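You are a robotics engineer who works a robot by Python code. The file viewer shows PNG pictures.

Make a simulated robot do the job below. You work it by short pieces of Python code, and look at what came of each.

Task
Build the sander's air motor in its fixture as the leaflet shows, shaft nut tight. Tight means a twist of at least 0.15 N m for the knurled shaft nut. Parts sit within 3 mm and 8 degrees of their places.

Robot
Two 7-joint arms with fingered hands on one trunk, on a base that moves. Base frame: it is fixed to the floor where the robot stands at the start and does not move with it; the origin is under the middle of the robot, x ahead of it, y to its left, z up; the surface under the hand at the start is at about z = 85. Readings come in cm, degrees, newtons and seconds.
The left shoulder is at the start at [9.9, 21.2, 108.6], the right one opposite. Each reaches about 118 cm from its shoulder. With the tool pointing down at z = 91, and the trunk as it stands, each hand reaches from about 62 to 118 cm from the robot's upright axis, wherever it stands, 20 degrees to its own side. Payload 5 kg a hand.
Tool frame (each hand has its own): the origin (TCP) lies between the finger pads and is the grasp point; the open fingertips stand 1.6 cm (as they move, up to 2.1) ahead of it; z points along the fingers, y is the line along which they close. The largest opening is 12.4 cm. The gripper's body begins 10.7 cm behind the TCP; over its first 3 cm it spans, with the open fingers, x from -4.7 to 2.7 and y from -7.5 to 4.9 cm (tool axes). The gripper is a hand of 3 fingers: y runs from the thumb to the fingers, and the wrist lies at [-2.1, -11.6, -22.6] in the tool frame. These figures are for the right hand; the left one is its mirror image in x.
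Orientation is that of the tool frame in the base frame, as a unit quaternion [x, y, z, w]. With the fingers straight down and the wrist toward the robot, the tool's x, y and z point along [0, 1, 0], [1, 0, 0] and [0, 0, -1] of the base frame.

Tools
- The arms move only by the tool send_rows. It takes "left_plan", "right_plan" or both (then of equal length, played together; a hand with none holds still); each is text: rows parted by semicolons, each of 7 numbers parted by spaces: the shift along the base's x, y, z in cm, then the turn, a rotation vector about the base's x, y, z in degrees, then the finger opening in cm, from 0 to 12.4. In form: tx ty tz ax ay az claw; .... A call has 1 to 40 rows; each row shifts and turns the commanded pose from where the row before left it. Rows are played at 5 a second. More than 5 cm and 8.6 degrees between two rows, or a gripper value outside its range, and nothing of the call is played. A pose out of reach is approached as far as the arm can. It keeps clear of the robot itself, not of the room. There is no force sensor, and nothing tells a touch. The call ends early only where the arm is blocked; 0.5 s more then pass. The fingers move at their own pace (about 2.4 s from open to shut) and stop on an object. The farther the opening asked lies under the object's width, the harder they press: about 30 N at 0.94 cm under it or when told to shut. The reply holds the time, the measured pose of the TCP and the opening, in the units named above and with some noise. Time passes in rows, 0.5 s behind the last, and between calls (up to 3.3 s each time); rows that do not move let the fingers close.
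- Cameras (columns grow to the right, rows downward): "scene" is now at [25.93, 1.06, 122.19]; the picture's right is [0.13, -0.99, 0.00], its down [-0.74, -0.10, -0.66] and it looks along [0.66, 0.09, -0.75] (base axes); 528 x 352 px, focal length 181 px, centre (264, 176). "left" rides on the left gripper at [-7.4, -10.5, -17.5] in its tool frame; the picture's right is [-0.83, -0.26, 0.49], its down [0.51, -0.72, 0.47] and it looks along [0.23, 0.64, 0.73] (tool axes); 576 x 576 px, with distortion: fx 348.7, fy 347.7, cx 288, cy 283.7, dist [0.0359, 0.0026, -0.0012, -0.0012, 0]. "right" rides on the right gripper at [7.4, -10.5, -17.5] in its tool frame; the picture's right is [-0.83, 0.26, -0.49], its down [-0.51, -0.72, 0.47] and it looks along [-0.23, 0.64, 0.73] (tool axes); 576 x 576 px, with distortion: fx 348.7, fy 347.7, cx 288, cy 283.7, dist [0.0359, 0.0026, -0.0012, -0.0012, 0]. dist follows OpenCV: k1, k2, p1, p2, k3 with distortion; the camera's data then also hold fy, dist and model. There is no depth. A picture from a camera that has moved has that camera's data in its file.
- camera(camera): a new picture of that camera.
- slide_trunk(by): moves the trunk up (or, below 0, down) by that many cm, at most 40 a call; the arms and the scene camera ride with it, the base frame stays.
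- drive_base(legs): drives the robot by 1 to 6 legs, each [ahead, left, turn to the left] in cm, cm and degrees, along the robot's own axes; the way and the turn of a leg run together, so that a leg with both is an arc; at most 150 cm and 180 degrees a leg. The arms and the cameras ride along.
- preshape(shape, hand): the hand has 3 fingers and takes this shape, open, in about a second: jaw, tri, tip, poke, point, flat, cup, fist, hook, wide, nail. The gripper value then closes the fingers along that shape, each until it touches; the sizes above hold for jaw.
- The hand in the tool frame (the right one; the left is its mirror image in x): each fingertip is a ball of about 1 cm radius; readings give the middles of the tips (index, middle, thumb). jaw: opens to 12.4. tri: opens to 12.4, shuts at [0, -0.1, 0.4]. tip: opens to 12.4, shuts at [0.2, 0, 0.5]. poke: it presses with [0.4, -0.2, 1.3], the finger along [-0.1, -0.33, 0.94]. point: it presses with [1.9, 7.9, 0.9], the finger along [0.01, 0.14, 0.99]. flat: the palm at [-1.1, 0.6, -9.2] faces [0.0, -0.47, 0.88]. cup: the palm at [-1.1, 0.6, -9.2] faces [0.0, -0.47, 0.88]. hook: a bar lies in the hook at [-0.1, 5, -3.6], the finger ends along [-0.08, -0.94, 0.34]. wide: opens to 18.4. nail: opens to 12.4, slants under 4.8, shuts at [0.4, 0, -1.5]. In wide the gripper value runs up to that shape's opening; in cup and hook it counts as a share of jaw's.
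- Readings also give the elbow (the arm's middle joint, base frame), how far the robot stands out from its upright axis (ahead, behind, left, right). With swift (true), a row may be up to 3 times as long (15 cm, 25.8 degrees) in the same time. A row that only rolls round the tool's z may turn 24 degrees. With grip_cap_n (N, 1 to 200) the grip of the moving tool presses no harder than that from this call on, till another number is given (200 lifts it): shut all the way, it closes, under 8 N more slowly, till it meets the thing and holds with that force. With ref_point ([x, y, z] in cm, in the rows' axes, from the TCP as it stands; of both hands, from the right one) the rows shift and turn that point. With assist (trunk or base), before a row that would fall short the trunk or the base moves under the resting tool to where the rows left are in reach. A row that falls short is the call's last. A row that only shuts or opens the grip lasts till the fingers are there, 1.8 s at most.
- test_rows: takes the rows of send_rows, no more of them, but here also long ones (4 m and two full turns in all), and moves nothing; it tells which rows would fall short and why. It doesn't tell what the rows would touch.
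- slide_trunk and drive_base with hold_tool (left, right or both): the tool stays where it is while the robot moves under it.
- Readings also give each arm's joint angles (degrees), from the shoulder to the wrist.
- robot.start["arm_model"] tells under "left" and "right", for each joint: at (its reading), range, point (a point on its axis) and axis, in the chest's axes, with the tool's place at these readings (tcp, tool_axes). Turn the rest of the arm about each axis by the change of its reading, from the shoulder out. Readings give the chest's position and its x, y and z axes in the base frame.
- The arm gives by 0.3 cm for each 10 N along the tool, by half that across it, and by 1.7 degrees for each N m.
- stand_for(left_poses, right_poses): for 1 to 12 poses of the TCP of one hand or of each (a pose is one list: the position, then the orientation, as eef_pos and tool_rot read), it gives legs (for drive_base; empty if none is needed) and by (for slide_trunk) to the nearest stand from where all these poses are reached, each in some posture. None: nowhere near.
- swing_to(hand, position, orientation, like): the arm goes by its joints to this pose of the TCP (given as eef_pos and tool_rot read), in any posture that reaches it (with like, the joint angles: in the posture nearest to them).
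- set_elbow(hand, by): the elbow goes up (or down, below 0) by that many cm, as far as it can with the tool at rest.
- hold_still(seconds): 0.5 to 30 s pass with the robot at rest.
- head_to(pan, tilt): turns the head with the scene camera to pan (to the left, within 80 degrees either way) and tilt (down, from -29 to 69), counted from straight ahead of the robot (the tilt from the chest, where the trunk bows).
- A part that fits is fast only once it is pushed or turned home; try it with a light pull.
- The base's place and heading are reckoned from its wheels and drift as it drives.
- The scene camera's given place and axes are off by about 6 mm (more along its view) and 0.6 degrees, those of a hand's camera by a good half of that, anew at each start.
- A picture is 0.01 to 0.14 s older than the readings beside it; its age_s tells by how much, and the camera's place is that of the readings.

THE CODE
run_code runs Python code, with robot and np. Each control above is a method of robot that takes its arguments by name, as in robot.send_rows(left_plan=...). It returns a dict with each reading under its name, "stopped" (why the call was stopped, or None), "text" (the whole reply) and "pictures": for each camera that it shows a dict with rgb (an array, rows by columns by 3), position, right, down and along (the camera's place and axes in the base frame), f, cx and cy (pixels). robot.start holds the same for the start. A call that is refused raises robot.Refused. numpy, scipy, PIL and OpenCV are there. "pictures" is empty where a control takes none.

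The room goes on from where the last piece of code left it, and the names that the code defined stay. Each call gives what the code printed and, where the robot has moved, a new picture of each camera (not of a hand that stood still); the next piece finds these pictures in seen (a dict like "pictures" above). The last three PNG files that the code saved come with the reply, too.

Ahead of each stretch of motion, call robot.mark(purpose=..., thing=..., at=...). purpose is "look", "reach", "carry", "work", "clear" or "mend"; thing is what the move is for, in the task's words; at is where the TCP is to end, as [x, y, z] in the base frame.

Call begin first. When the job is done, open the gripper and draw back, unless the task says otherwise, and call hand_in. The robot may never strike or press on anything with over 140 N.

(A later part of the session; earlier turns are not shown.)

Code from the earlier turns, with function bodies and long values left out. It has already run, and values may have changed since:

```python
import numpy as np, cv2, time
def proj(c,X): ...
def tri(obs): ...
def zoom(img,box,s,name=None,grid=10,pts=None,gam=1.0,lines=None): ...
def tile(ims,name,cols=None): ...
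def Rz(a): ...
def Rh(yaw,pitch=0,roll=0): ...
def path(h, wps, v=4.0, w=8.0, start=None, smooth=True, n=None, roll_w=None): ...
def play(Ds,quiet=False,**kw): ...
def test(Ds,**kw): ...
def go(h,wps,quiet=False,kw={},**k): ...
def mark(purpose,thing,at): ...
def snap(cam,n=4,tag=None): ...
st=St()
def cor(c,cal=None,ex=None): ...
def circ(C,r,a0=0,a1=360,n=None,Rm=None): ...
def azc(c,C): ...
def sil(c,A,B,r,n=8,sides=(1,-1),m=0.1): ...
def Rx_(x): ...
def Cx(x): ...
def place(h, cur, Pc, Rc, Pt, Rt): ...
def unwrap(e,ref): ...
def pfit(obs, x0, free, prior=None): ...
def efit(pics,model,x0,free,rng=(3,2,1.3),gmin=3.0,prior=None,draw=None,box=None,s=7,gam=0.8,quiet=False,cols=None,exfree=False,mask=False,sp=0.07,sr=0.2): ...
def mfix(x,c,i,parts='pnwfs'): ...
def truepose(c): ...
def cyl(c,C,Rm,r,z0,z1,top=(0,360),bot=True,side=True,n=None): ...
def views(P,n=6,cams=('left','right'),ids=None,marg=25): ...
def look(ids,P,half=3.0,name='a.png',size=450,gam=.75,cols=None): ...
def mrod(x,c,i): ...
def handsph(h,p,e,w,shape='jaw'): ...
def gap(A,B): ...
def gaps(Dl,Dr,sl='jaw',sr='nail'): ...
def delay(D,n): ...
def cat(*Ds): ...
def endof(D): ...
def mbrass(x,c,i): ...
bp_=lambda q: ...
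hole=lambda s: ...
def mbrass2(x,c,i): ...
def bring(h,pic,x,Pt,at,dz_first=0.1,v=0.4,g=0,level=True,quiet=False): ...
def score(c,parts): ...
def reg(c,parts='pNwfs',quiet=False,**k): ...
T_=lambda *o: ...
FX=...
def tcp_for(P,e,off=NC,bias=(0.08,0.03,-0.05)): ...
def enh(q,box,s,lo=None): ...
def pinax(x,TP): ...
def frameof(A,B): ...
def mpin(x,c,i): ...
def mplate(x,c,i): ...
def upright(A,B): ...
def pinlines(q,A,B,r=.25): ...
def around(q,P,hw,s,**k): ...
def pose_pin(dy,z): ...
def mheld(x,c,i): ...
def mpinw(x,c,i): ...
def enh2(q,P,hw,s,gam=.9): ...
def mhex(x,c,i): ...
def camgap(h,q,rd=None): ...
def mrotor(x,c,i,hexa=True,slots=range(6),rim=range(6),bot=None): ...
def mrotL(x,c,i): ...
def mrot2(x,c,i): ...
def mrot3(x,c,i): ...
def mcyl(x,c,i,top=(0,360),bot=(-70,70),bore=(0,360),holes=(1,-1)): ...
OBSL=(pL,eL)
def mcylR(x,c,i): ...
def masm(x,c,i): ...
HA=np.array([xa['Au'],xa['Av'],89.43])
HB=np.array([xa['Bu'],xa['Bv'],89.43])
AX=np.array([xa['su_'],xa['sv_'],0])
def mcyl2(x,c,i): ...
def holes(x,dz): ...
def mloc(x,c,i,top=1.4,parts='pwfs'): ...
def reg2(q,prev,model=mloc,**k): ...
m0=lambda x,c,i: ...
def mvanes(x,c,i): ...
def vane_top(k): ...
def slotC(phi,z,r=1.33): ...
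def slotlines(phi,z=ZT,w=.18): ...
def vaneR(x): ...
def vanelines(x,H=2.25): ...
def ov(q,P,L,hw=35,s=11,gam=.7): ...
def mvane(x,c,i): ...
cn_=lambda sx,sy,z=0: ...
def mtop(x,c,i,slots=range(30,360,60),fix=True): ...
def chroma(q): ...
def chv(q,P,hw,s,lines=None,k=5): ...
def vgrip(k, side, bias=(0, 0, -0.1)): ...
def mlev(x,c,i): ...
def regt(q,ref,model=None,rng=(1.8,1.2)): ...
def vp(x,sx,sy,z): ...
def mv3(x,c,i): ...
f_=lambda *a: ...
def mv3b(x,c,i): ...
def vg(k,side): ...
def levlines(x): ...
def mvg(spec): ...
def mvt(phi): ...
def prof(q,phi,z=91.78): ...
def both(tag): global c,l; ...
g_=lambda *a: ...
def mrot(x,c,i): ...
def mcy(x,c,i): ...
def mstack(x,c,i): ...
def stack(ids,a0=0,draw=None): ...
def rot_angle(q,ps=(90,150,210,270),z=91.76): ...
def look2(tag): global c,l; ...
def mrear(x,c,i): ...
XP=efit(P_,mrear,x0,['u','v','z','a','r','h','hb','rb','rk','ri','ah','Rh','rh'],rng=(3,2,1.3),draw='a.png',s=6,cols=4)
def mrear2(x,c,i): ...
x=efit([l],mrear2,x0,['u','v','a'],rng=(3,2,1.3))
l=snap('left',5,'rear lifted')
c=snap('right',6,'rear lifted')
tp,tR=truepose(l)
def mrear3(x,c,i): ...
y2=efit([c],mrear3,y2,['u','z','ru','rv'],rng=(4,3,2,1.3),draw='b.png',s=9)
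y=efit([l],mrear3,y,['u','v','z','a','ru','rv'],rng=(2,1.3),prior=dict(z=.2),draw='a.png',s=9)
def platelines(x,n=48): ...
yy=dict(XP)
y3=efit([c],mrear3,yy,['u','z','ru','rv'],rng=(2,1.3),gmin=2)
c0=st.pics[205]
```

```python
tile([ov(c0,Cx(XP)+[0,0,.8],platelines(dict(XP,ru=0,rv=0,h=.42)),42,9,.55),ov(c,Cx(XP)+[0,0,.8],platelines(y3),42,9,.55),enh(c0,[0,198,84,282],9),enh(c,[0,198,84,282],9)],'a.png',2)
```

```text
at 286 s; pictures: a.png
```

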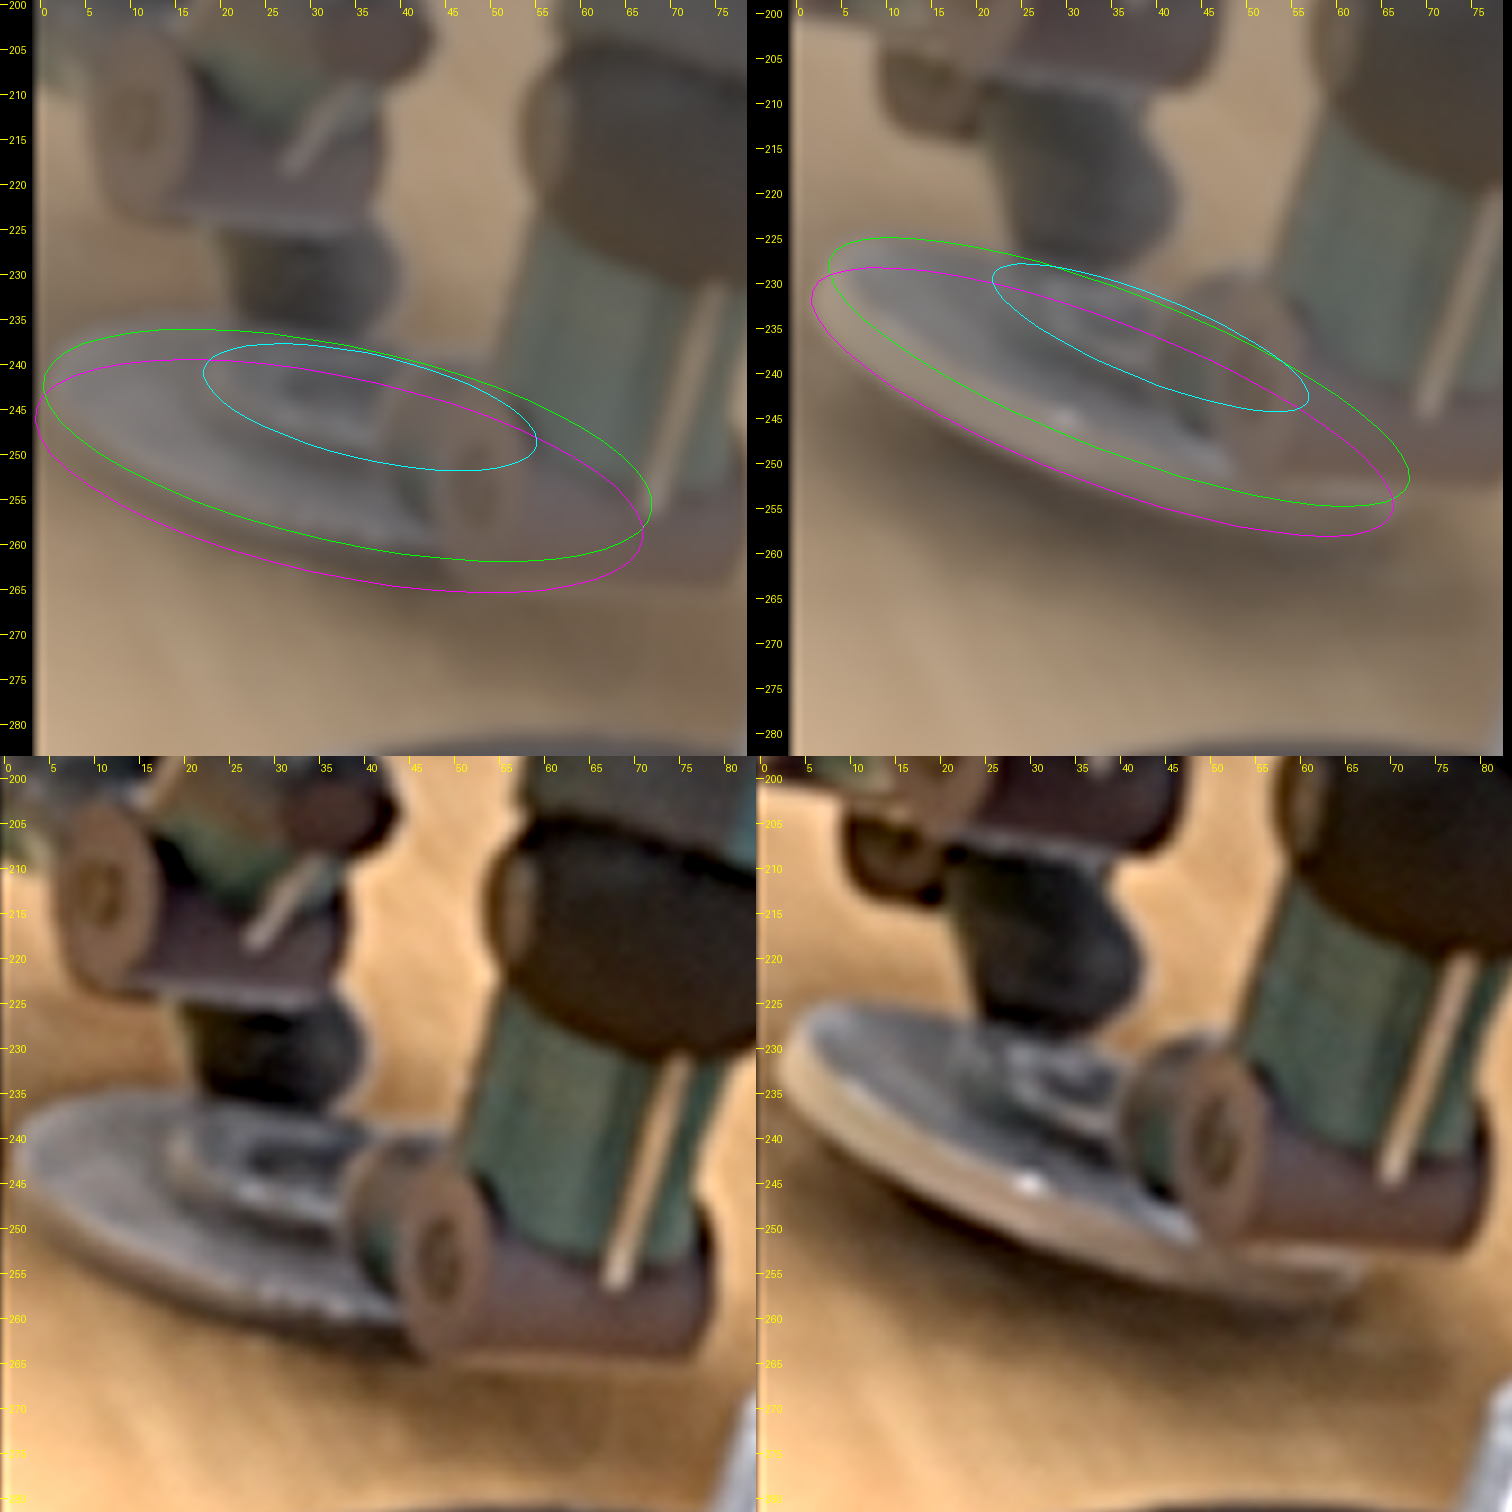

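```python
PT=np.array([-.5,-.15,-.05])   # plate top centre in tool
eP2=np.array([-82.5,0,-10.5])
def tcpP(P,e,b=(.15,0,-.13)): return np.array(P)-Rh(*e)@PT-np.array(b)
T=tcpP([61.05,-8.0,95.2],eP2); print(T)
q=st.p['left']
D=path('left',[(q+[0,-.3,2.5],(92,0,-3),0),((64.8,9,94),(50,0,-10.5),0),((62.8,0,97),(-20,0,-10.5),0),(T+[.1,1.0,1.2],(-72,0,-10.5),0),(T,eP2,0)],v=2.0,w=7.5)
print(len(D),min(gaps(D,path('right',[(None,None,None)]),'nail','jaw')),test({'left':D})[:60])
play({'left':D})
l=snap('left',5,'rear over'); c=snap('right',6,'rear over'); regt(c,st.pics[195],mcy); reg(l,'pNwfs')
tile([around(l,AX+[0,0,94.5],70,5,gam=.7),around(c,AX+[0,0,93.7],70,5,gam=.7)],'a.png')
```

```text
[61.4  -8.09 95.19]
28 4.9 every row is in reach
left fingertips at the last pose, as n
t 291.8 chest [-6.01, -15.42, 110.33]
left cmd [61.4  -8.09 95.19] [-82.5   0.  -10.5] g0.00 | dp [ 0.12 -0.09 -0.05] dr [ 0.09 -0.11  0.15] w 2.2 q [132.5, 34.0, -91.2, 78.5, 125.6, -70.3, -38.7] tips [[-0.47, 2.02, -1.44], [1.37, -0.25, -6.94], [-0.38, -2.53, -1.61]]
209 right true-cmd [-0.04 -0.17 -0.1 ] [-0.51  0.31  0.03] trk med 0.41
reg 208 left score 76 true-cmd [0.31 0.11 0.01] [0.25 0.1  0.11]
at 292 s; pictures: scene, left, a.png
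```

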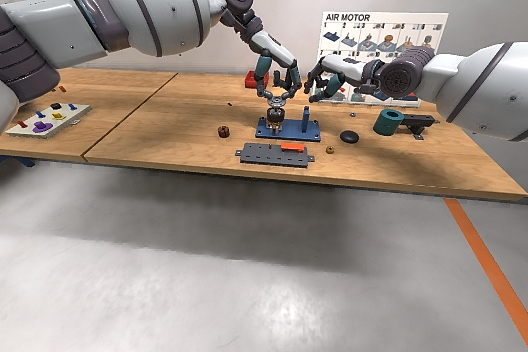

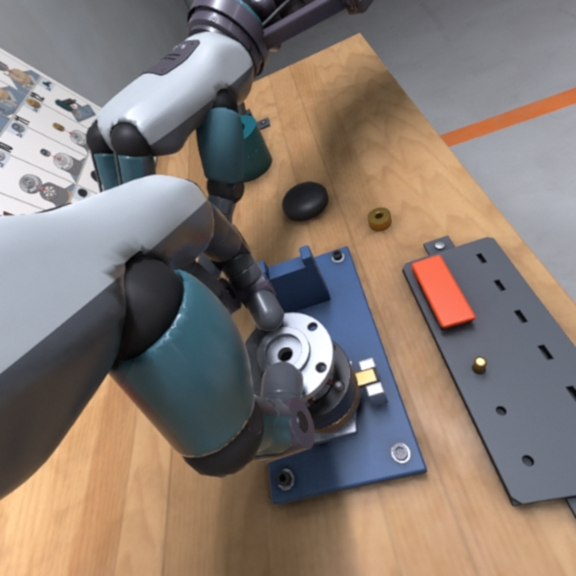

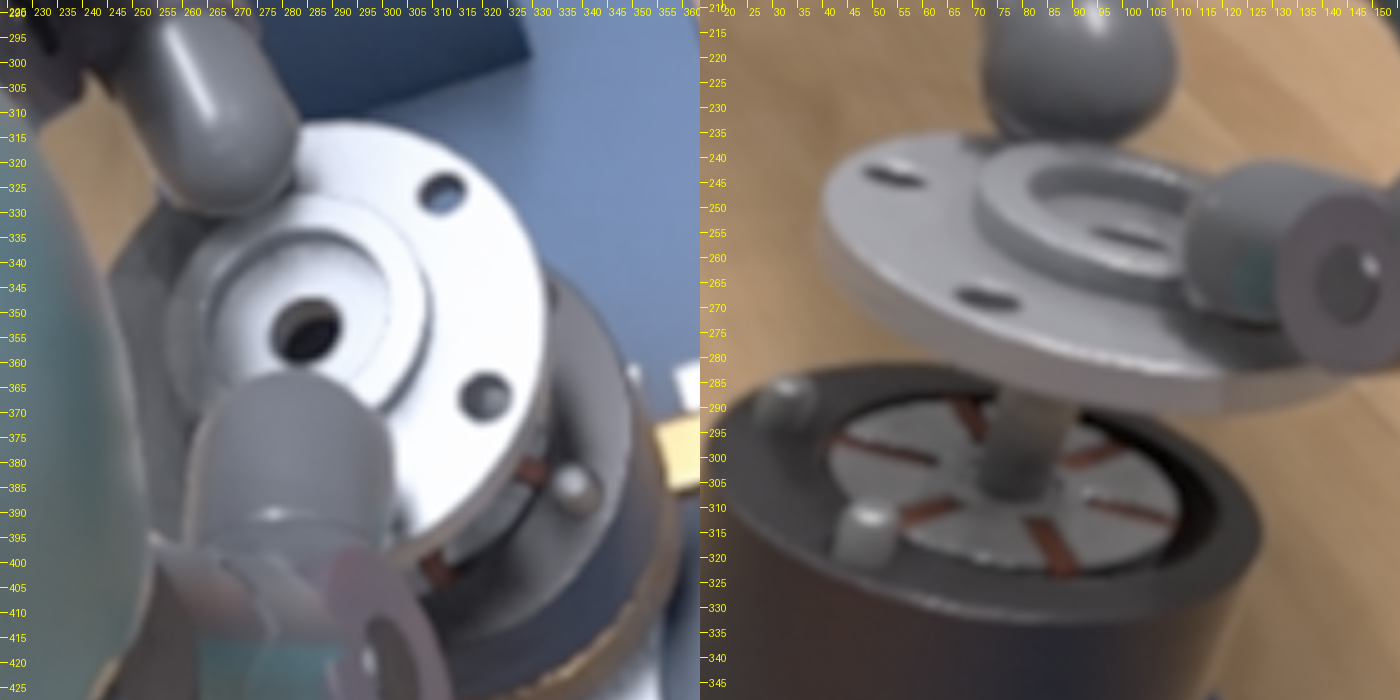

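```python
def mrear4(x,c,i):
    C=Cx(x);Rm=Rx_(x);up=Rm[:,2];hole=lambda s:circ(C+Rm@Rz(s*x['ah'])@[x['Rh'],0,0],x['rh'],n=12,Rm=Rm)
    if c['cam']=='left': return [circ(C,x['r'],-65,65,36,Rm),circ(C+up*x['hb'],x['rb'],-55,65,20,Rm),circ(C+up*x['hb'],x['rk'],-60,130,24,Rm),hole(1),hole(-1)]
    return [circ(C,x['r'],-65,105,40,Rm),circ(C-up*x['h'],x['r'],0,125,30,Rm),circ(C+up*x['hb'],x['rk'],-130,60,20,Rm),circ(C+up*x['hb'],x['rb'],-130,60,22,Rm),hole(1),hole(-1)]
x0=dict(XP); x0.update(u=61.2,v=-7.9,z=95.2,a=180,ru=0,rv=0,h=.42)
xl=efit([l],mrear4,x0,['u','v','a','ru','rv'],rng=(5,3,2,1.3))
x0=pfit([(c,lambda x:Cx(x)+Rx_(x)@Rz(-35.6)@[2.374,0,0],(54.5,243.8)),(c,lambda x:Cx(x)+Rx_(x)@Rz(35.6)@[2.374,0,0],(73,268.3)),(l,lambda x:Cx(x)+Rx_(x)@Rz(35.6)@[2.374,0,0],(310,326)),(l,lambda x:Cx(x)+Rx_(x)@Rz(-35.6)@[2.374,0,0],(318.5,367))],xl,['u','v','z','a'])
x=efit([l,c],mrear4,x0,['u','v','z','a','ru','rv','h','Rh','ah'],rng=(3,2,1.3),draw='b.png',s=9)
def mpins(x,c,i):
    E=[]
    for k in ('AB' if c['cam']=='right' else x['vis'][i]):
        H=np.array([x[k+'u'],x[k+'v'],0]);E+=sil(c,H+[0,0,91.9],H+[0,0,92.22],.25,4)+[circ(H+[0,0,92.27],.2,azc(c,H)+110,azc(c,H)+250,5)]
    if x['sh'][i]:
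        S=np.array([x['su'],x['sv'],0]);E+=sil(c,S+[0,0,x['sh'][i][0]],S+[0,0,x['sh'][i][1]],.39,8)
    return E
y0=dict(Au=HA[0],Av=HA[1]-.08,Bu=HB[0],Bv=HB[1]-.05,su=61.08,sv=-8.0,vis=['AB','AB','B','AB'],sh=[(92.9,94.1),(92.1,92.8),None,(92.1,92.9)])
y=efit([st.pics[195],c,l,st.pics[192]],mpins,y0,['Au','Av','Bu','Bv','su','sv'],rng=(2.5,1.6,1.1),draw='a.png',s=6)
```

```text
u=61.404(0.01) v=-8.115(0.01) a=179.949(0.25) ru=1.682(0.38) rv=-5.020(0.62) | n [(104, 104)] med 0.23 
pfit u=61.424 v=-8.066 z=95.346 a=179.683 res [ 0.7 -0.4  0.8  0.2  1.1  0.2  0.8  0. ]
u=61.430(0.00) v=-8.058(0.00) z=95.259(0.01) a=179.897(0.19) ru=0.995(0.13) rv=-3.550(0.22) h=0.518(0.01) Rh=2.412(0.01) ah=34.722(0.17) | n [(104, 104), (135, 136)] med 0.21 
Au=59.055(0.01) Av=-9.409(0.01) Bu=59.149(0.01) Bv=-6.530(0.01) su=61.026(0.01) sv=-8.018(0.01) | n [(38, 42), (39, 42), (13, 13), (33, 42)] med 0.26
at 292 s; pictures: b.png, a.png
```

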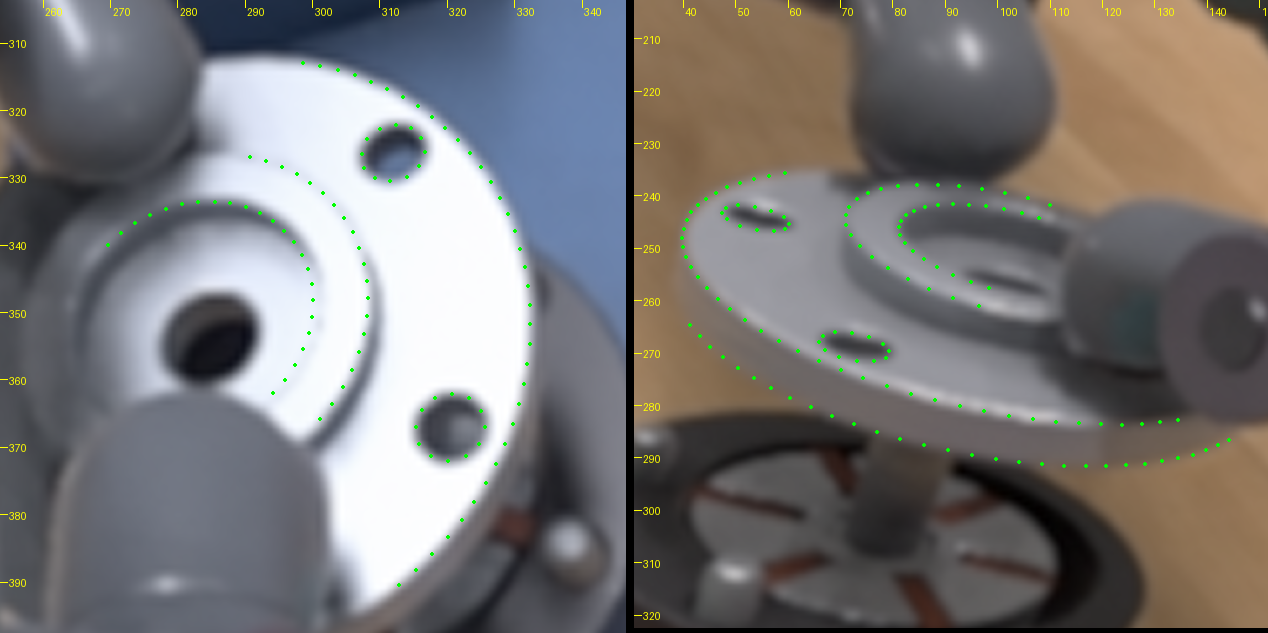

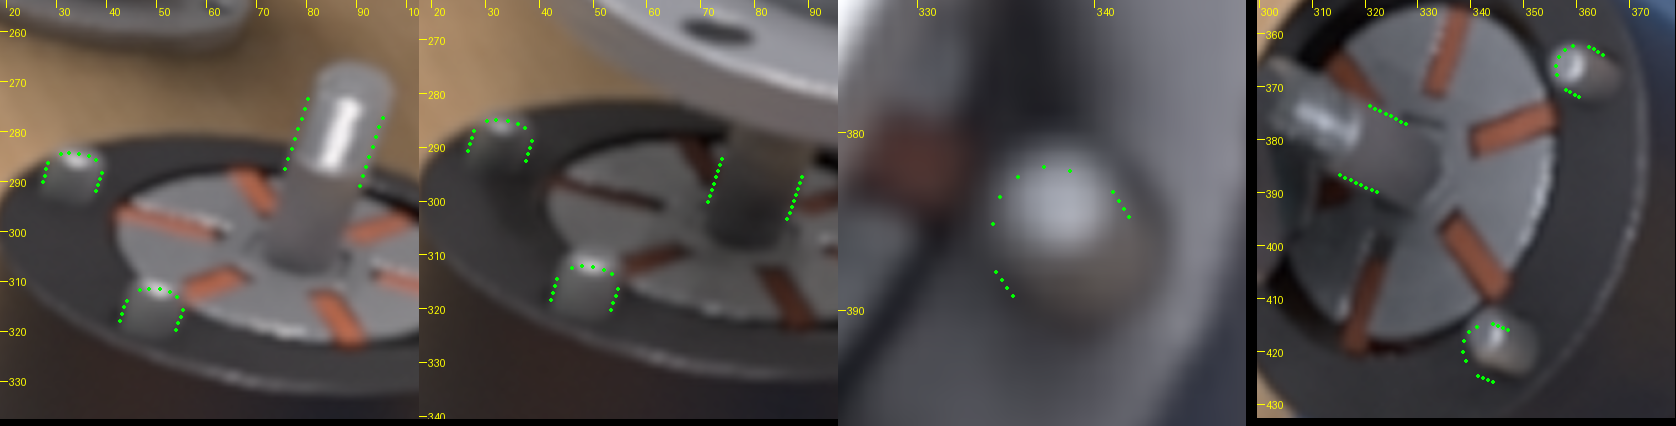

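```python
Pt=np.array([61.05,-8.02,94.95])
p1,e1=place('left',truepose(l),Cx(x),Rx_(x),Pt,Rz(178.6)); e1=unwrap(e1,-82); print(p1,e1)
go('left',[(p1,e1,0)],n=2,smooth=False)
def bothP(tag,xp,draw='b.png',free=('u','v','z','a','ru','rv'),model=None):
    global l,c
    l=snap('left',5,tag); c=snap('right',6,tag); regt(c,st.pics[195],mcy2); reg(l,'pNwfst')
    return efit([l,c],model or mrear4,xp,list(free),rng=(3,2,1.3),draw=draw,s=9)
def mcy2(x,c,i):
    E=mfix(FX,c,i,'pNwfs');az=azc(c,AX)
    return E+[circ(np.array([61.0,-8.03,91.84]),2.885,az-80,az+80,24),circ(np.array([61.0,-8.02,88.23]),2.885,az-75,az+75,24)]
x1=dict(x); x1.update(u=Pt[0],v=Pt[1],z=Pt[2],a=178.6,ru=0,rv=0)
x=bothP('rear centred',x1)
S=lambda x:[(lambda k:(k[0]+k[-1])/2)(proj(cor(c),k_[0])) for k_ in sil(cor(c),np.array([x[0],x[1],92.2]),np.array([x[0],x[1],92.8]),.39)]
y=efit([c],mpins,dict(y,sh=[(92.1,92.8)]),['su','Au','Bu'],rng=(2,1.2))
```

```text
[61.02 -8.05 94.86] [-83.78  -0.52 -14.15]
t 292.6 chest [-6.01, -15.42, 110.33]
left cmd [61.02 -8.05 94.86] [-83.78  -0.52 -14.15] g0.00 | dp [ 0.08 -0.11 -0.14] dr [ 0.02  0.11 -0.3 ] w 2.2 q [131.1, 33.0, -90.2, 75.7, 128.5, -73.7, -40.4] tips [[-0.47, 2.02, -1.44], [1.37, -0.25, -6.94], [-0.38, -2.53, -1.61]]
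211 right true-cmd [-0.02 -0.18 -0.12] [-0.19  0.24 -0.09] trk med 0.52
reg 210 left score 125 true-cmd [ 0.33  0.06 -0.04] [-0.13 -0.03 -0.25]
u=61.047(0.00) v=-8.046(0.00) z=94.942(0.01) a=178.250(0.21) ru=0.415(0.11) rv=-0.622(0.20) | n [(104, 104), (135, 136)] med 0.21 
su=61.000(0.01) Au=59.053(0.01) Bu=59.128(0.01) | n [(38, 42)] med 0.19
at 293 s; pictures: scene, left, b.png
```

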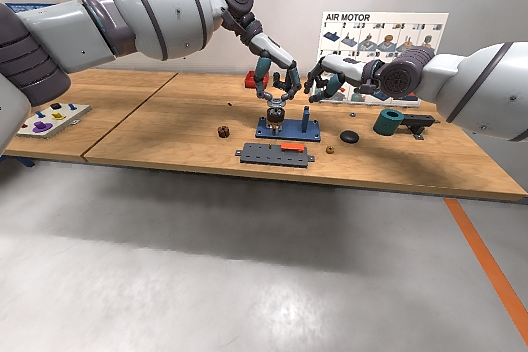

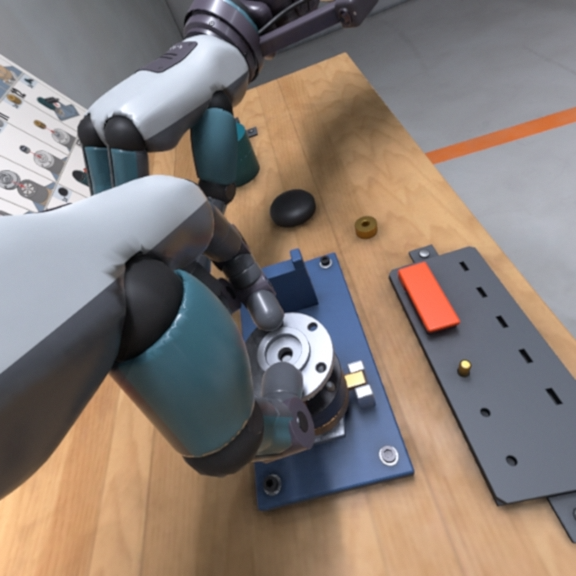

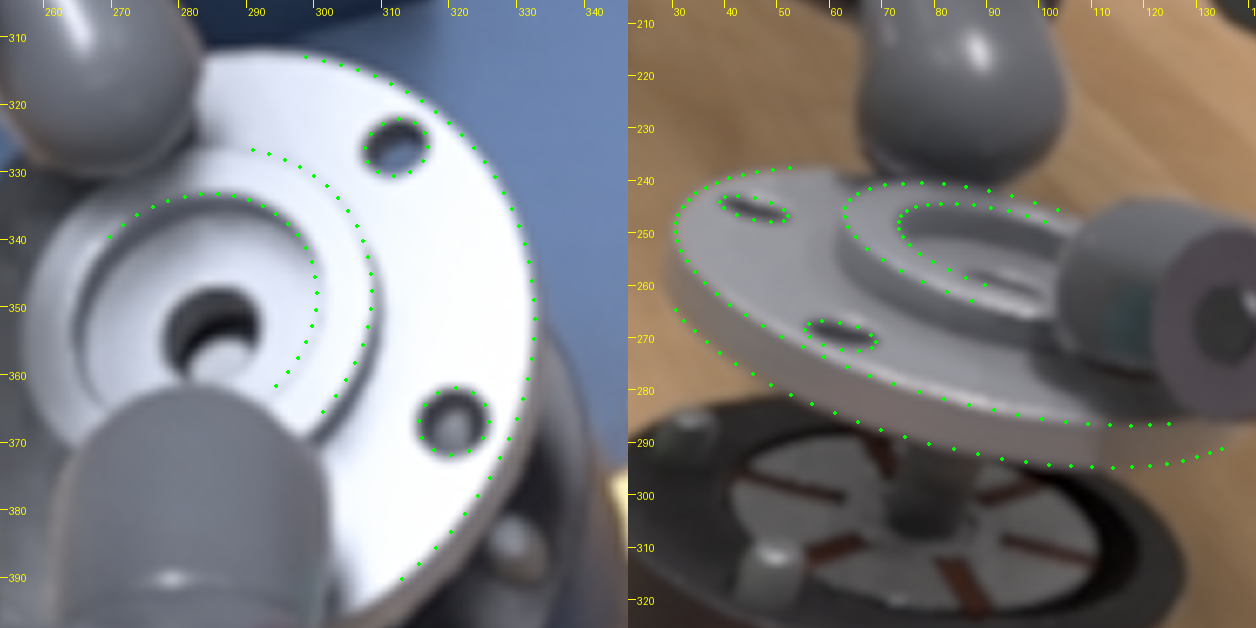

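```python
p=st.p['left']+[-.03,.025,0]
D=path('left',[(p+[0,0,-.6],None,0)],v=.2,smooth=False)
D=cat(D,path('left',[(p+[0,0,-1.95],None,0)],v=.45,smooth=False,start=endof(D)))
play({'left':D})
x1=dict(x); x1.update(z=x['z']-1.95)
x=bothP('rear low',x1)
tile([around(l,AX+[0,0,93],55,6,gam=.7),around(c,AX+[0,0,93],65,5,gam=.7)],'a.png')
```

```text
t 294.4 chest [-6.0, -15.4, 110.33]
left cmd [60.99 -8.03 92.91] [-83.78  -0.52 -14.15] g0.00 | dp [ 0.11 -0.24  0.05] dr [ 0.14  0.21 -0.32] w 2.18 q [129.6, 33.1, -90.1, 76.0, 127.5, -72.8, -40.8] tips [[-0.47, 2.02, -1.44], [1.37, -0.25, -6.94], [-0.29, -2.48, -1.56]]
213 right true-cmd [-0.05 -0.2  -0.09] [-0.32  0.37 -0.11] trk med 0.33
reg 212 left score 119 true-cmd [ 0.34  0.02 -0.02] [-0.12  0.08 -0.21]
u=61.063(0.00) v=-8.048(0.00) z=92.964(0.01) a=178.573(0.20) ru=1.750(0.13) rv=-6.780(0.21) | n [(104, 104), (134, 136)] med 0.2
at 294 s; pictures: scene, left, b.png, a.png
```

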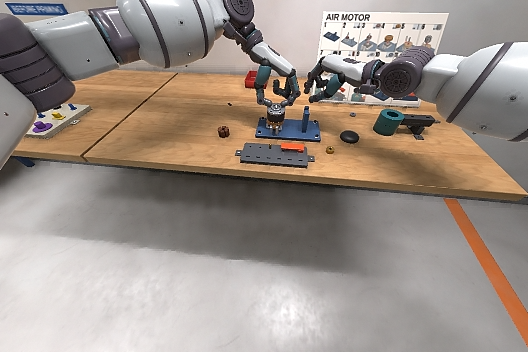

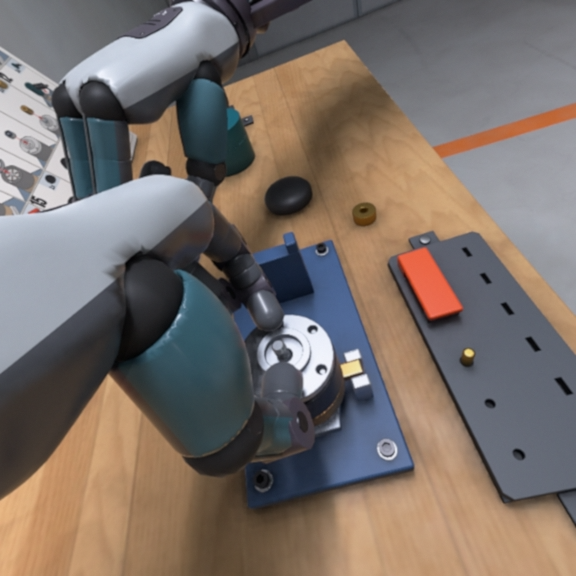

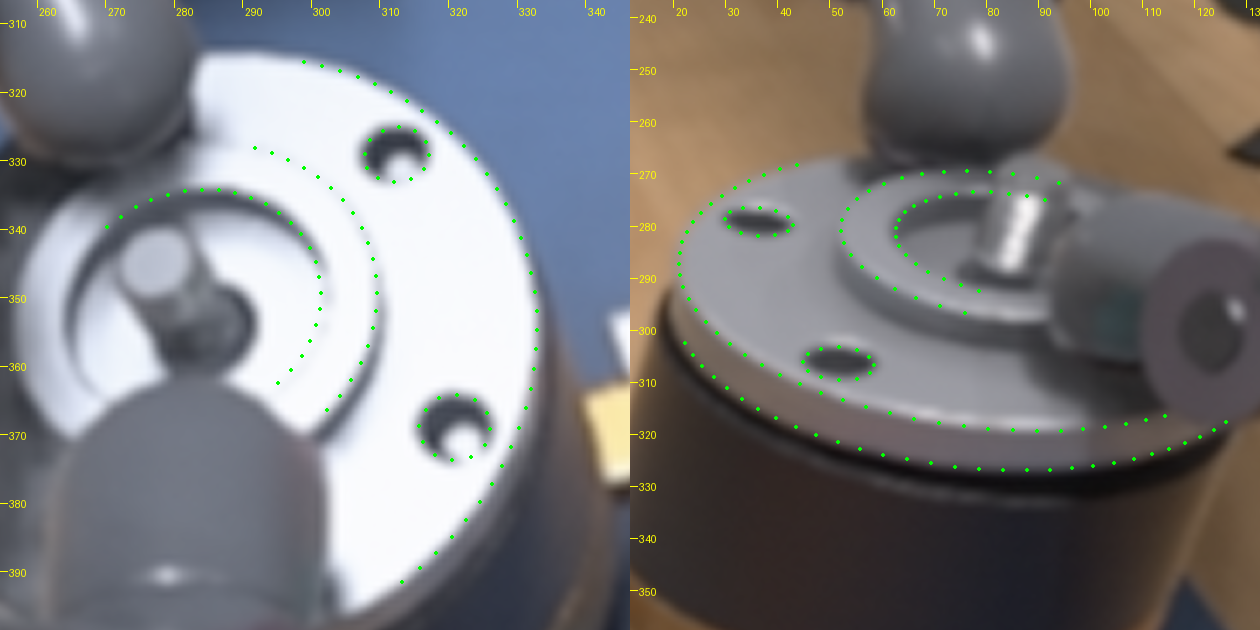

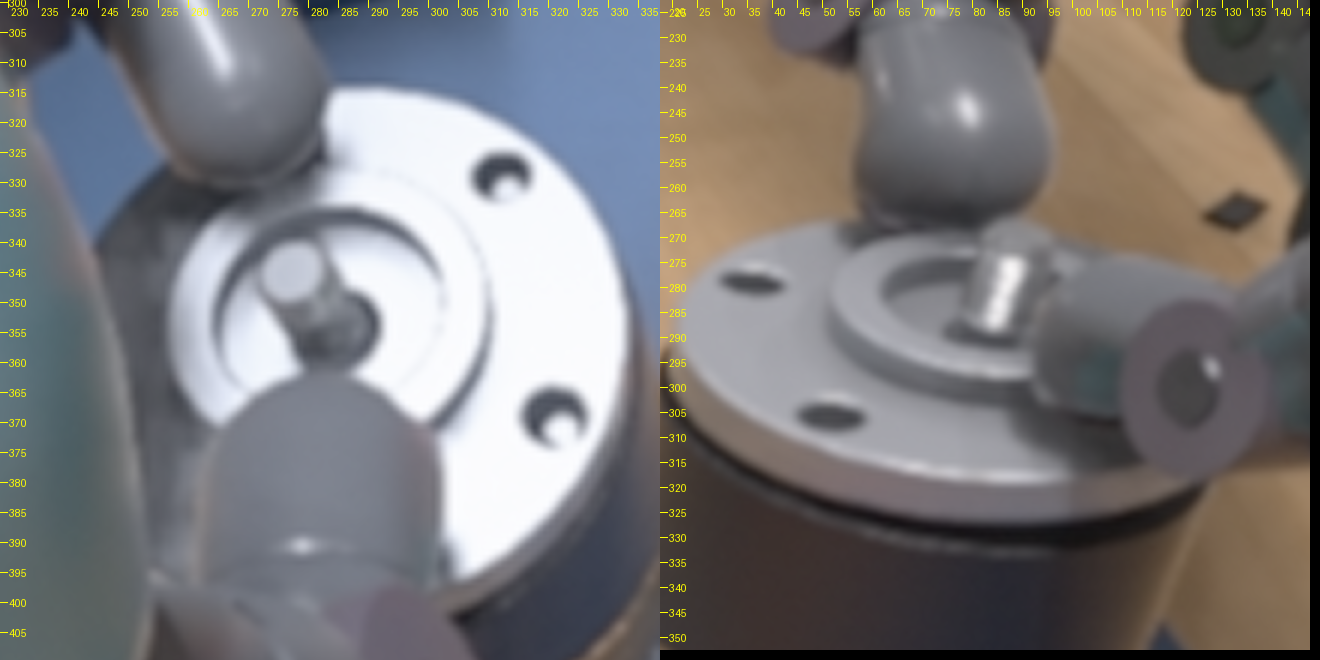

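```python
p=st.p['left']+[-.02,.01,-.62]
go('left',[(p,None,0)],v=.2,smooth=False)
x1=dict(x); x1.update(z=92.38,ru=0,rv=0)
x=bothP('rear down',x1)
tile([around(l,AX+[0,0,93],55,6,gam=.7),around(c,AX+[0,0,92.5],65,5,gam=.7)],'a.png')
```

```text
t 295.5 chest [-6.02, -15.39, 110.33]
left cmd [60.97 -8.02 92.29] [-83.78  -0.52 -14.15] g0.00 | dp [ 0.15 -0.13 -0.16] dr [ 0.14 -0.01 -0.09] w 2.19 q [130.3, 33.2, -91.9, 76.2, 128.5, -71.8, -41.5] tips [[-0.47, 2.02, -1.44], [1.37, -0.25, -6.94], [-0.22, -2.48, -1.59]]
215 right true-cmd [-0.08 -0.19 -0.16] [-0.48  0.01  0.01] trk med 0.81
reg 214 left score 121 true-cmd [0.35 0.04 0.05] [-0.09  0.03 -0.18]
u=61.023(0.00) v=-8.036(0.00) z=92.454(0.01) a=178.408(0.21) ru=1.133(0.13) rv=-0.995(0.22) | n [(104, 104), (132, 136)] med 0.22
at 296 s; pictures: scene, left, b.png, a.png
```

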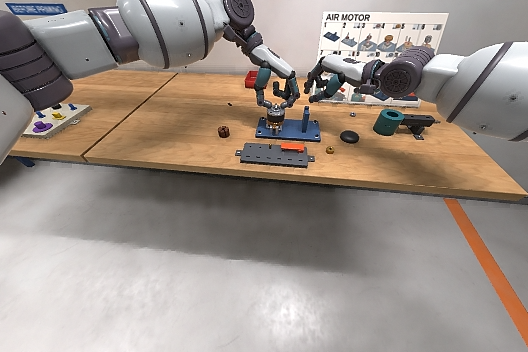

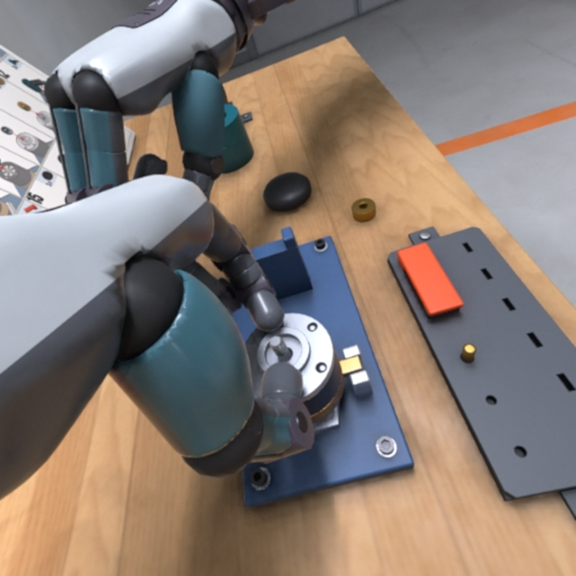

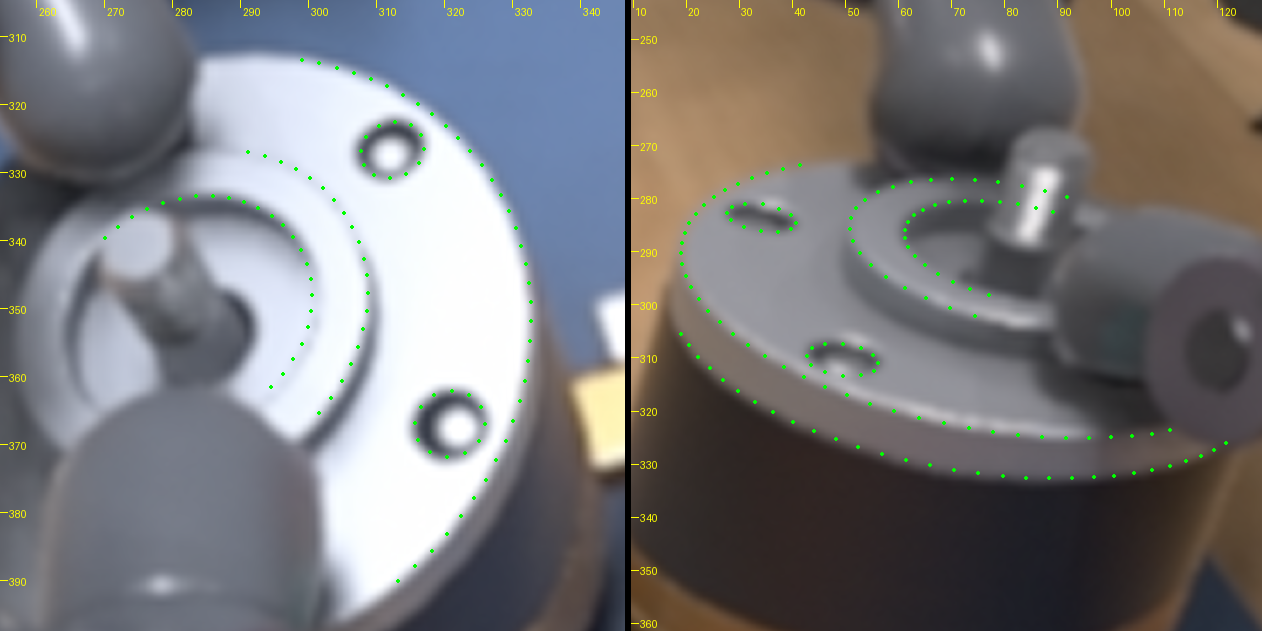

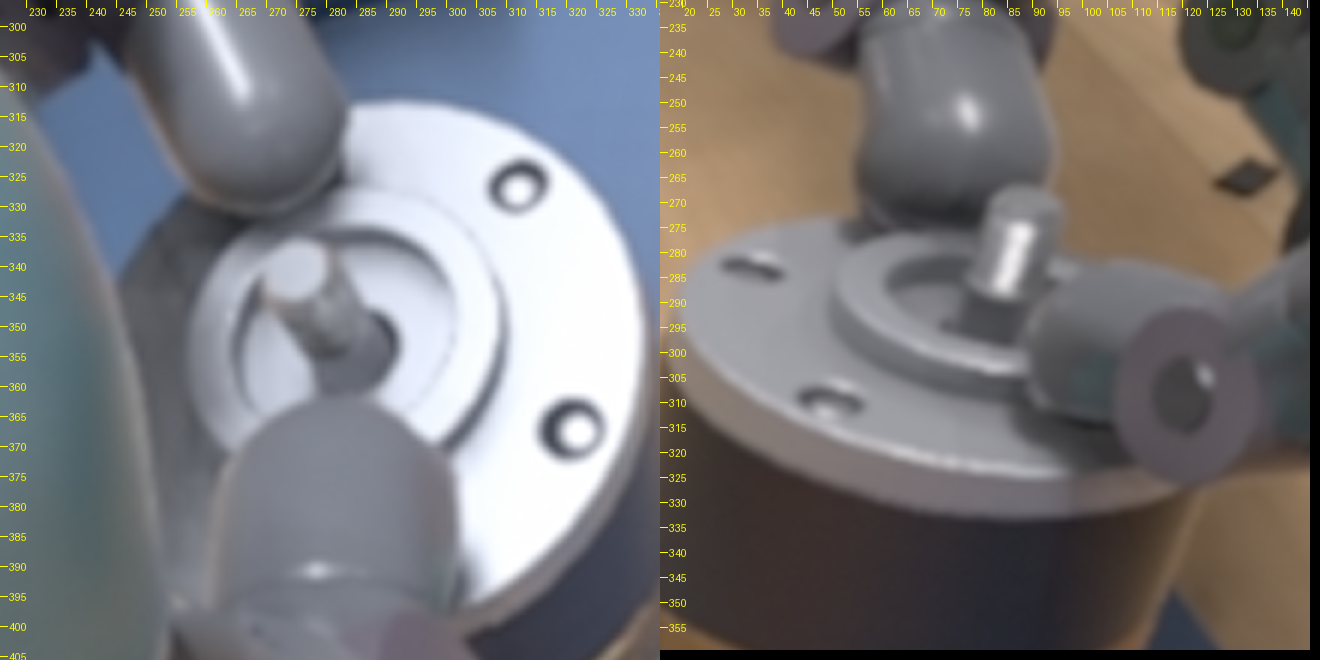

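```python
XPS=dict(x)
for P in [(73,-35.9,85.4),(51,-25.7,85.7),(58.5,-32.3,86)]: print(views(P,12))
vs=views((73,-35.9,85.4),40); ids=[v[1] for v in vs if 'ex' in st.pics[v[1]]]; print(ids)
look(ids[:8],(73,-35.9,85.4),2.2,'a.png',size=400,cols=4)
```

```text
[(31.0, 10, 'r', [254, 290], -74, 51), (33.7, 6, 'r', [239, 305], -74, 55), (33.7, 8, 'r', [239, 306], -74, 55), (34.3, 11, 'r', [236, 310], -75, 56), (36.5, 4, 'r', [221, 324], -74, 58), (42.9, 50, 'l', [293, 89], -52, 33), (43.0, 38, 'r', [356, 540], -21, 34), (43.0, 41, 'r', [356, 541], -21, 34), (43.0, 43, 'r', [357, 541], -21, 34), (43.0, 45, 'r', [357, 540], -21, 34), (43.0, 47, 'r', [356, 541], -21, 34), (43.1, 40, 'r', [356, 540], -21, 34)]
[(29.6, 50, 'l', [523, 167], -90, 52), (30.3, 48, 'l', [518, 177], -90, 53), (30.9, 174, 'l', [530, 191], -71, 46), (30.9, 176, 'l', [530, 191], -71, 46), (31.4, 172, 'l', [530, 199], -70, 47), (31.5, 170, 'l', [528, 193], -72, 50), (32.0, 29, 'r', [283, 151], 68, 31), (32.1, 27, 'r', [283, 151], 68, 31), (32.3, 26, 'r', [281, 154], 68, 31), (32.4, 46, 'l', [511, 192], -90, 55), (32.9, 22, 'r', [275, 170], 67, 34), (33.8, 30, 'r', [267, 178], 67, 35)]
[(34.6, 50, 'l', [428, 97], -73, 42), (35.2, 48, 'l', [426, 107], -72, 43), (35.7, 192, 'l', [488, 124], -67, 38), (36.3, 190, 'l', [484, 120], -66, 37), (36.4, 188, 'l', [481, 121], -66, 37), (36.9, 184, 'l', [475, 117], -65, 36), (37.0, 46, 'l', [425, 126], -73, 45), (37.0, 182, 'l', [478, 118], -66, 36), (37.2, 186, 'l', [480, 130], -65, 38), (37.5, 174, 'l', [443, 147], -61, 36), (37.5, 176, 'l', [443, 147], -61, 36), (37.7, 170, 'l', [439, 146], -62, 39)]
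[4, 50, 38, 41, 45, 47, 40, 49, 48, 46, 192, 190, 2, 188, 184, 182, 186, 180, 170, 174, 176, 172, 42, 56, 83, 58, 60, 62, 67, 70, 72, 74, 76]
at 296 s; pictures: a.png
```

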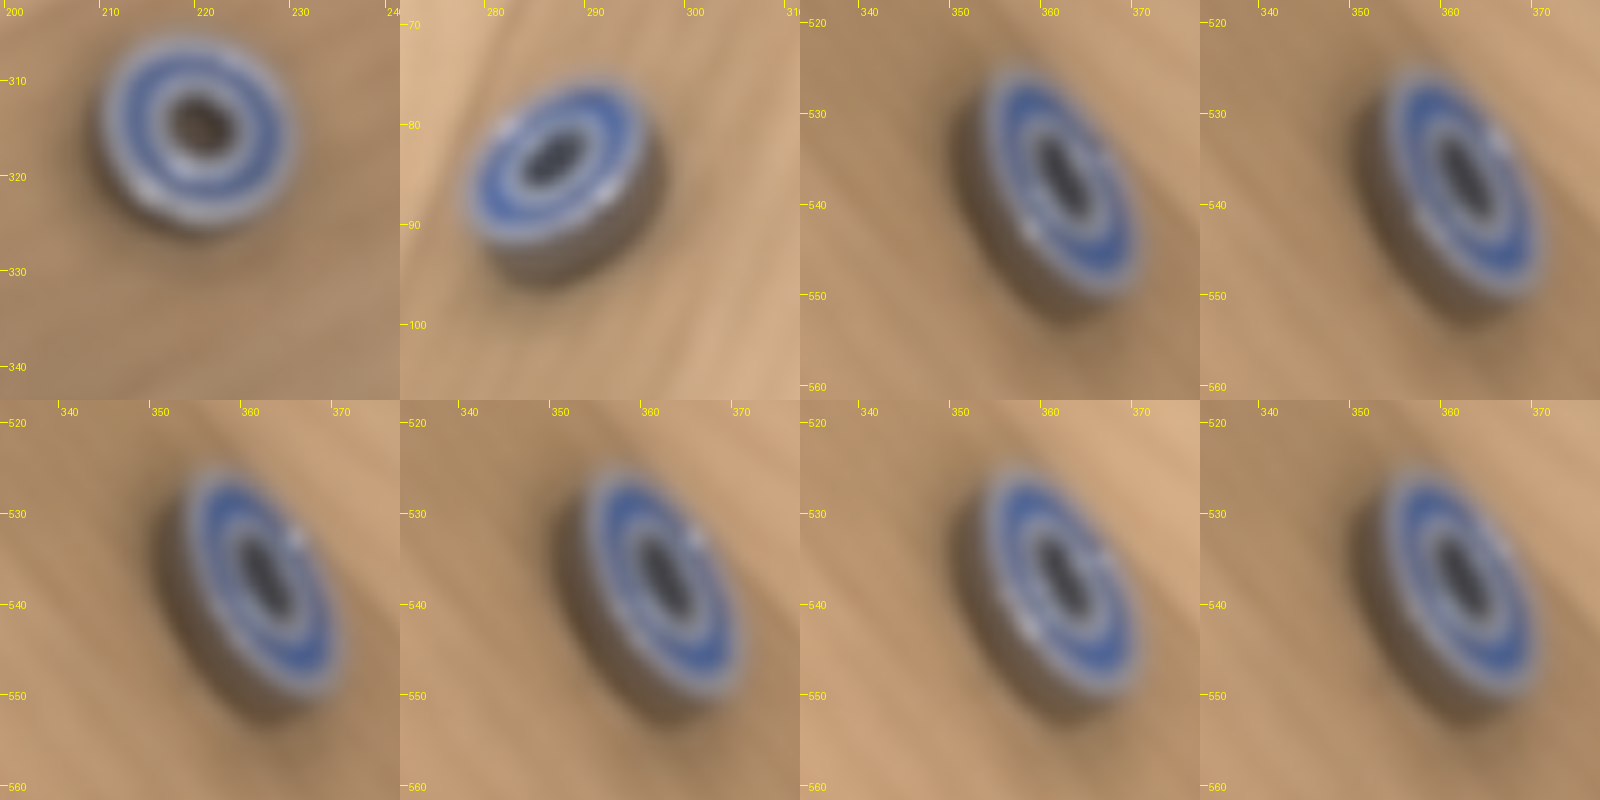

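```python
print(tri([(cor(st.pics[4]),(220.5,315)),(cor(st.pics[50]),(287,83.5)),(cor(st.pics[38]),(362.3,537.7))]))
def mring(x,c,i):
    C=Cx(x);Rm=Rx_(x);E=cyl(c,C,Rm,x['r'],-x['h'],0,side=False,bot=(-65,65),n=24)
    return E+[circ(C,x['ri'],n=12,Rm=Rm)]
P0=tri([(cor(st.pics[4]),(220.5,315)),(cor(st.pics[50]),(287,83.5)),(cor(st.pics[38]),(362.3,537.7))])[0]
XB=efit([st.pics[i] for i in (4,50,38,48,192,170)],mring,dict(u=P0[0],v=P0[1],z=P0[2],a=0,r=1.05,h=.7,ri=.42),['u','v','z','r','h','ri'],rng=(3,2,1.3),draw='a.png',s=4,cols=6)
ids=[50,48,174,170,212,214,184,27]
look(ids,(51,-25.7,85.7),2.2,'b.png',size=400,cols=4)
```

```text
(array([ 73.76, -36.35,  85.62]), [0.04, 0.08, 0.06])
u=73.745(0.01) v=-36.344(0.02) z=85.640(0.01) r=1.028(0.01) h=0.615(0.01) ri=0.345(0.01) | n [(60, 60), (60, 60), (59, 60), (60, 60), (60, 60), (60, 60)] med 0.25
at 296 s; pictures: a.png, b.png
```

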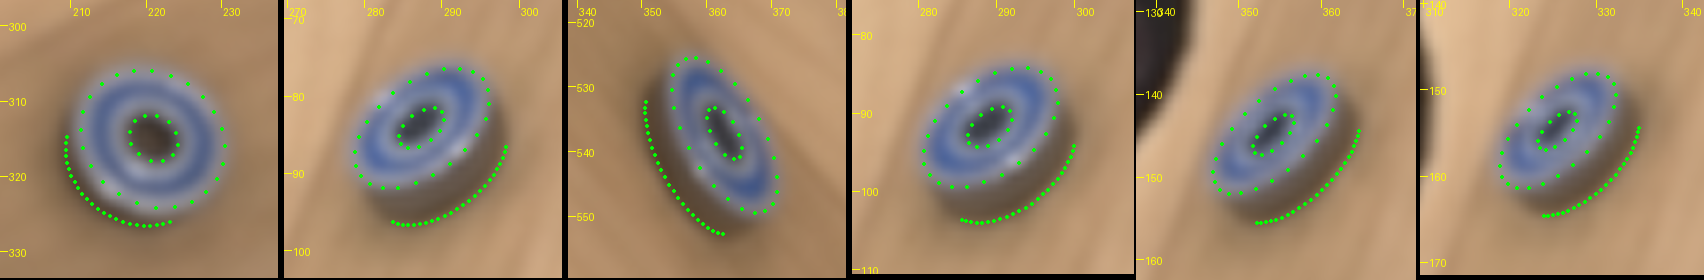

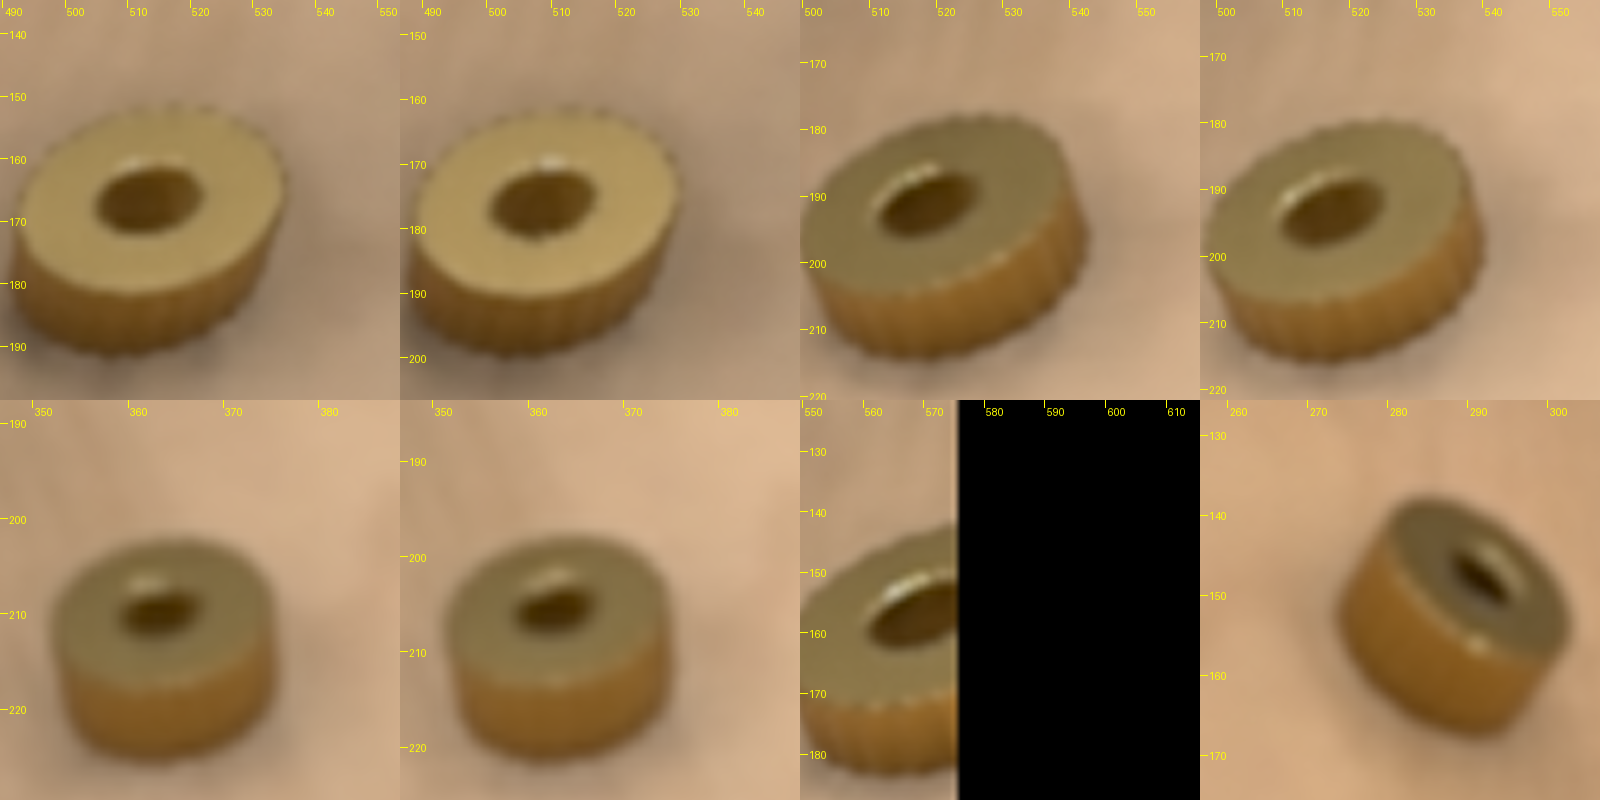

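```python
XN=efit([st.pics[i] for i in (50,48,174,170,212,27)],mring,dict(u=51.0,v=-25.7,z=86.25,a=0,r=1.25,h=1.2,ri=.45),['u','v','z','r','h','ri'],rng=(6,4,2.5,1.3),draw='b.png',s=4,cols=6)
eB=np.array([15,0,0]); NCR=np.array([.38,.05,0])
pB=np.r_[(Cx(XB)-Rh(*eB)@NCR)[:2],84.65]
q=st.p['left']
DL=path('left',[(None,None,3.5)],n=1)
DL=cat(DL,path('left',[(q+[0,0,1.4],None,3.5)],n=2,smooth=False,start=endof(DL)))
DL=cat(DL,path('left',[(q+[.4,.8,4.2],(-78,-3,-14),3.5),((66,0,96.5),(-52,-25,-10),3.5),(OBSL[0],OBSL[1],3.5)],v=2.6,w=7.5,start=endof(DL)))
DR=path('right',[((71.5,-27,94),(28,-18,5),3),(pB+[0,.5,5.5],(17,-2,0),3),(pB+[0,0,2.2],eB,3)],v=2.4,w=6,start=(st.p['right'],st.e['right'],12.4)); DR[:,6]=np.maximum(3,12.4-np.arange(len(DR))*2.5)
print(len(DL),len(DR),gap(handsph('left',q,st.e['left'],2.2,'nail'),handsph('right',st.p['right'],st.e['right'],12.4,'jaw')),gaps(DL,DR,'nail','jaw')); print(test({'left':DL,'right':DR})[:80])
```

```text
u=50.972(0.01) v=-25.694(0.01) z=86.186(0.01) r=0.912(0.01) h=1.357(0.02) ri=0.557(0.01) | n [(28, 60), (33, 60), (36, 60), (31, 60), (38, 60), (44, 60)] med 0.41 
14 12 5.0 [5.2, 5.7, 7.2, 9.1, 11.6, 14.6, 17.7, 20.0, 22.3, 24.7, 26.3, 27.9, 29.4, 30.2]
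every row is in reach
left fingertips at the last pose, as now bent (base frame)
at 296 s; pictures: scene, b.png
```

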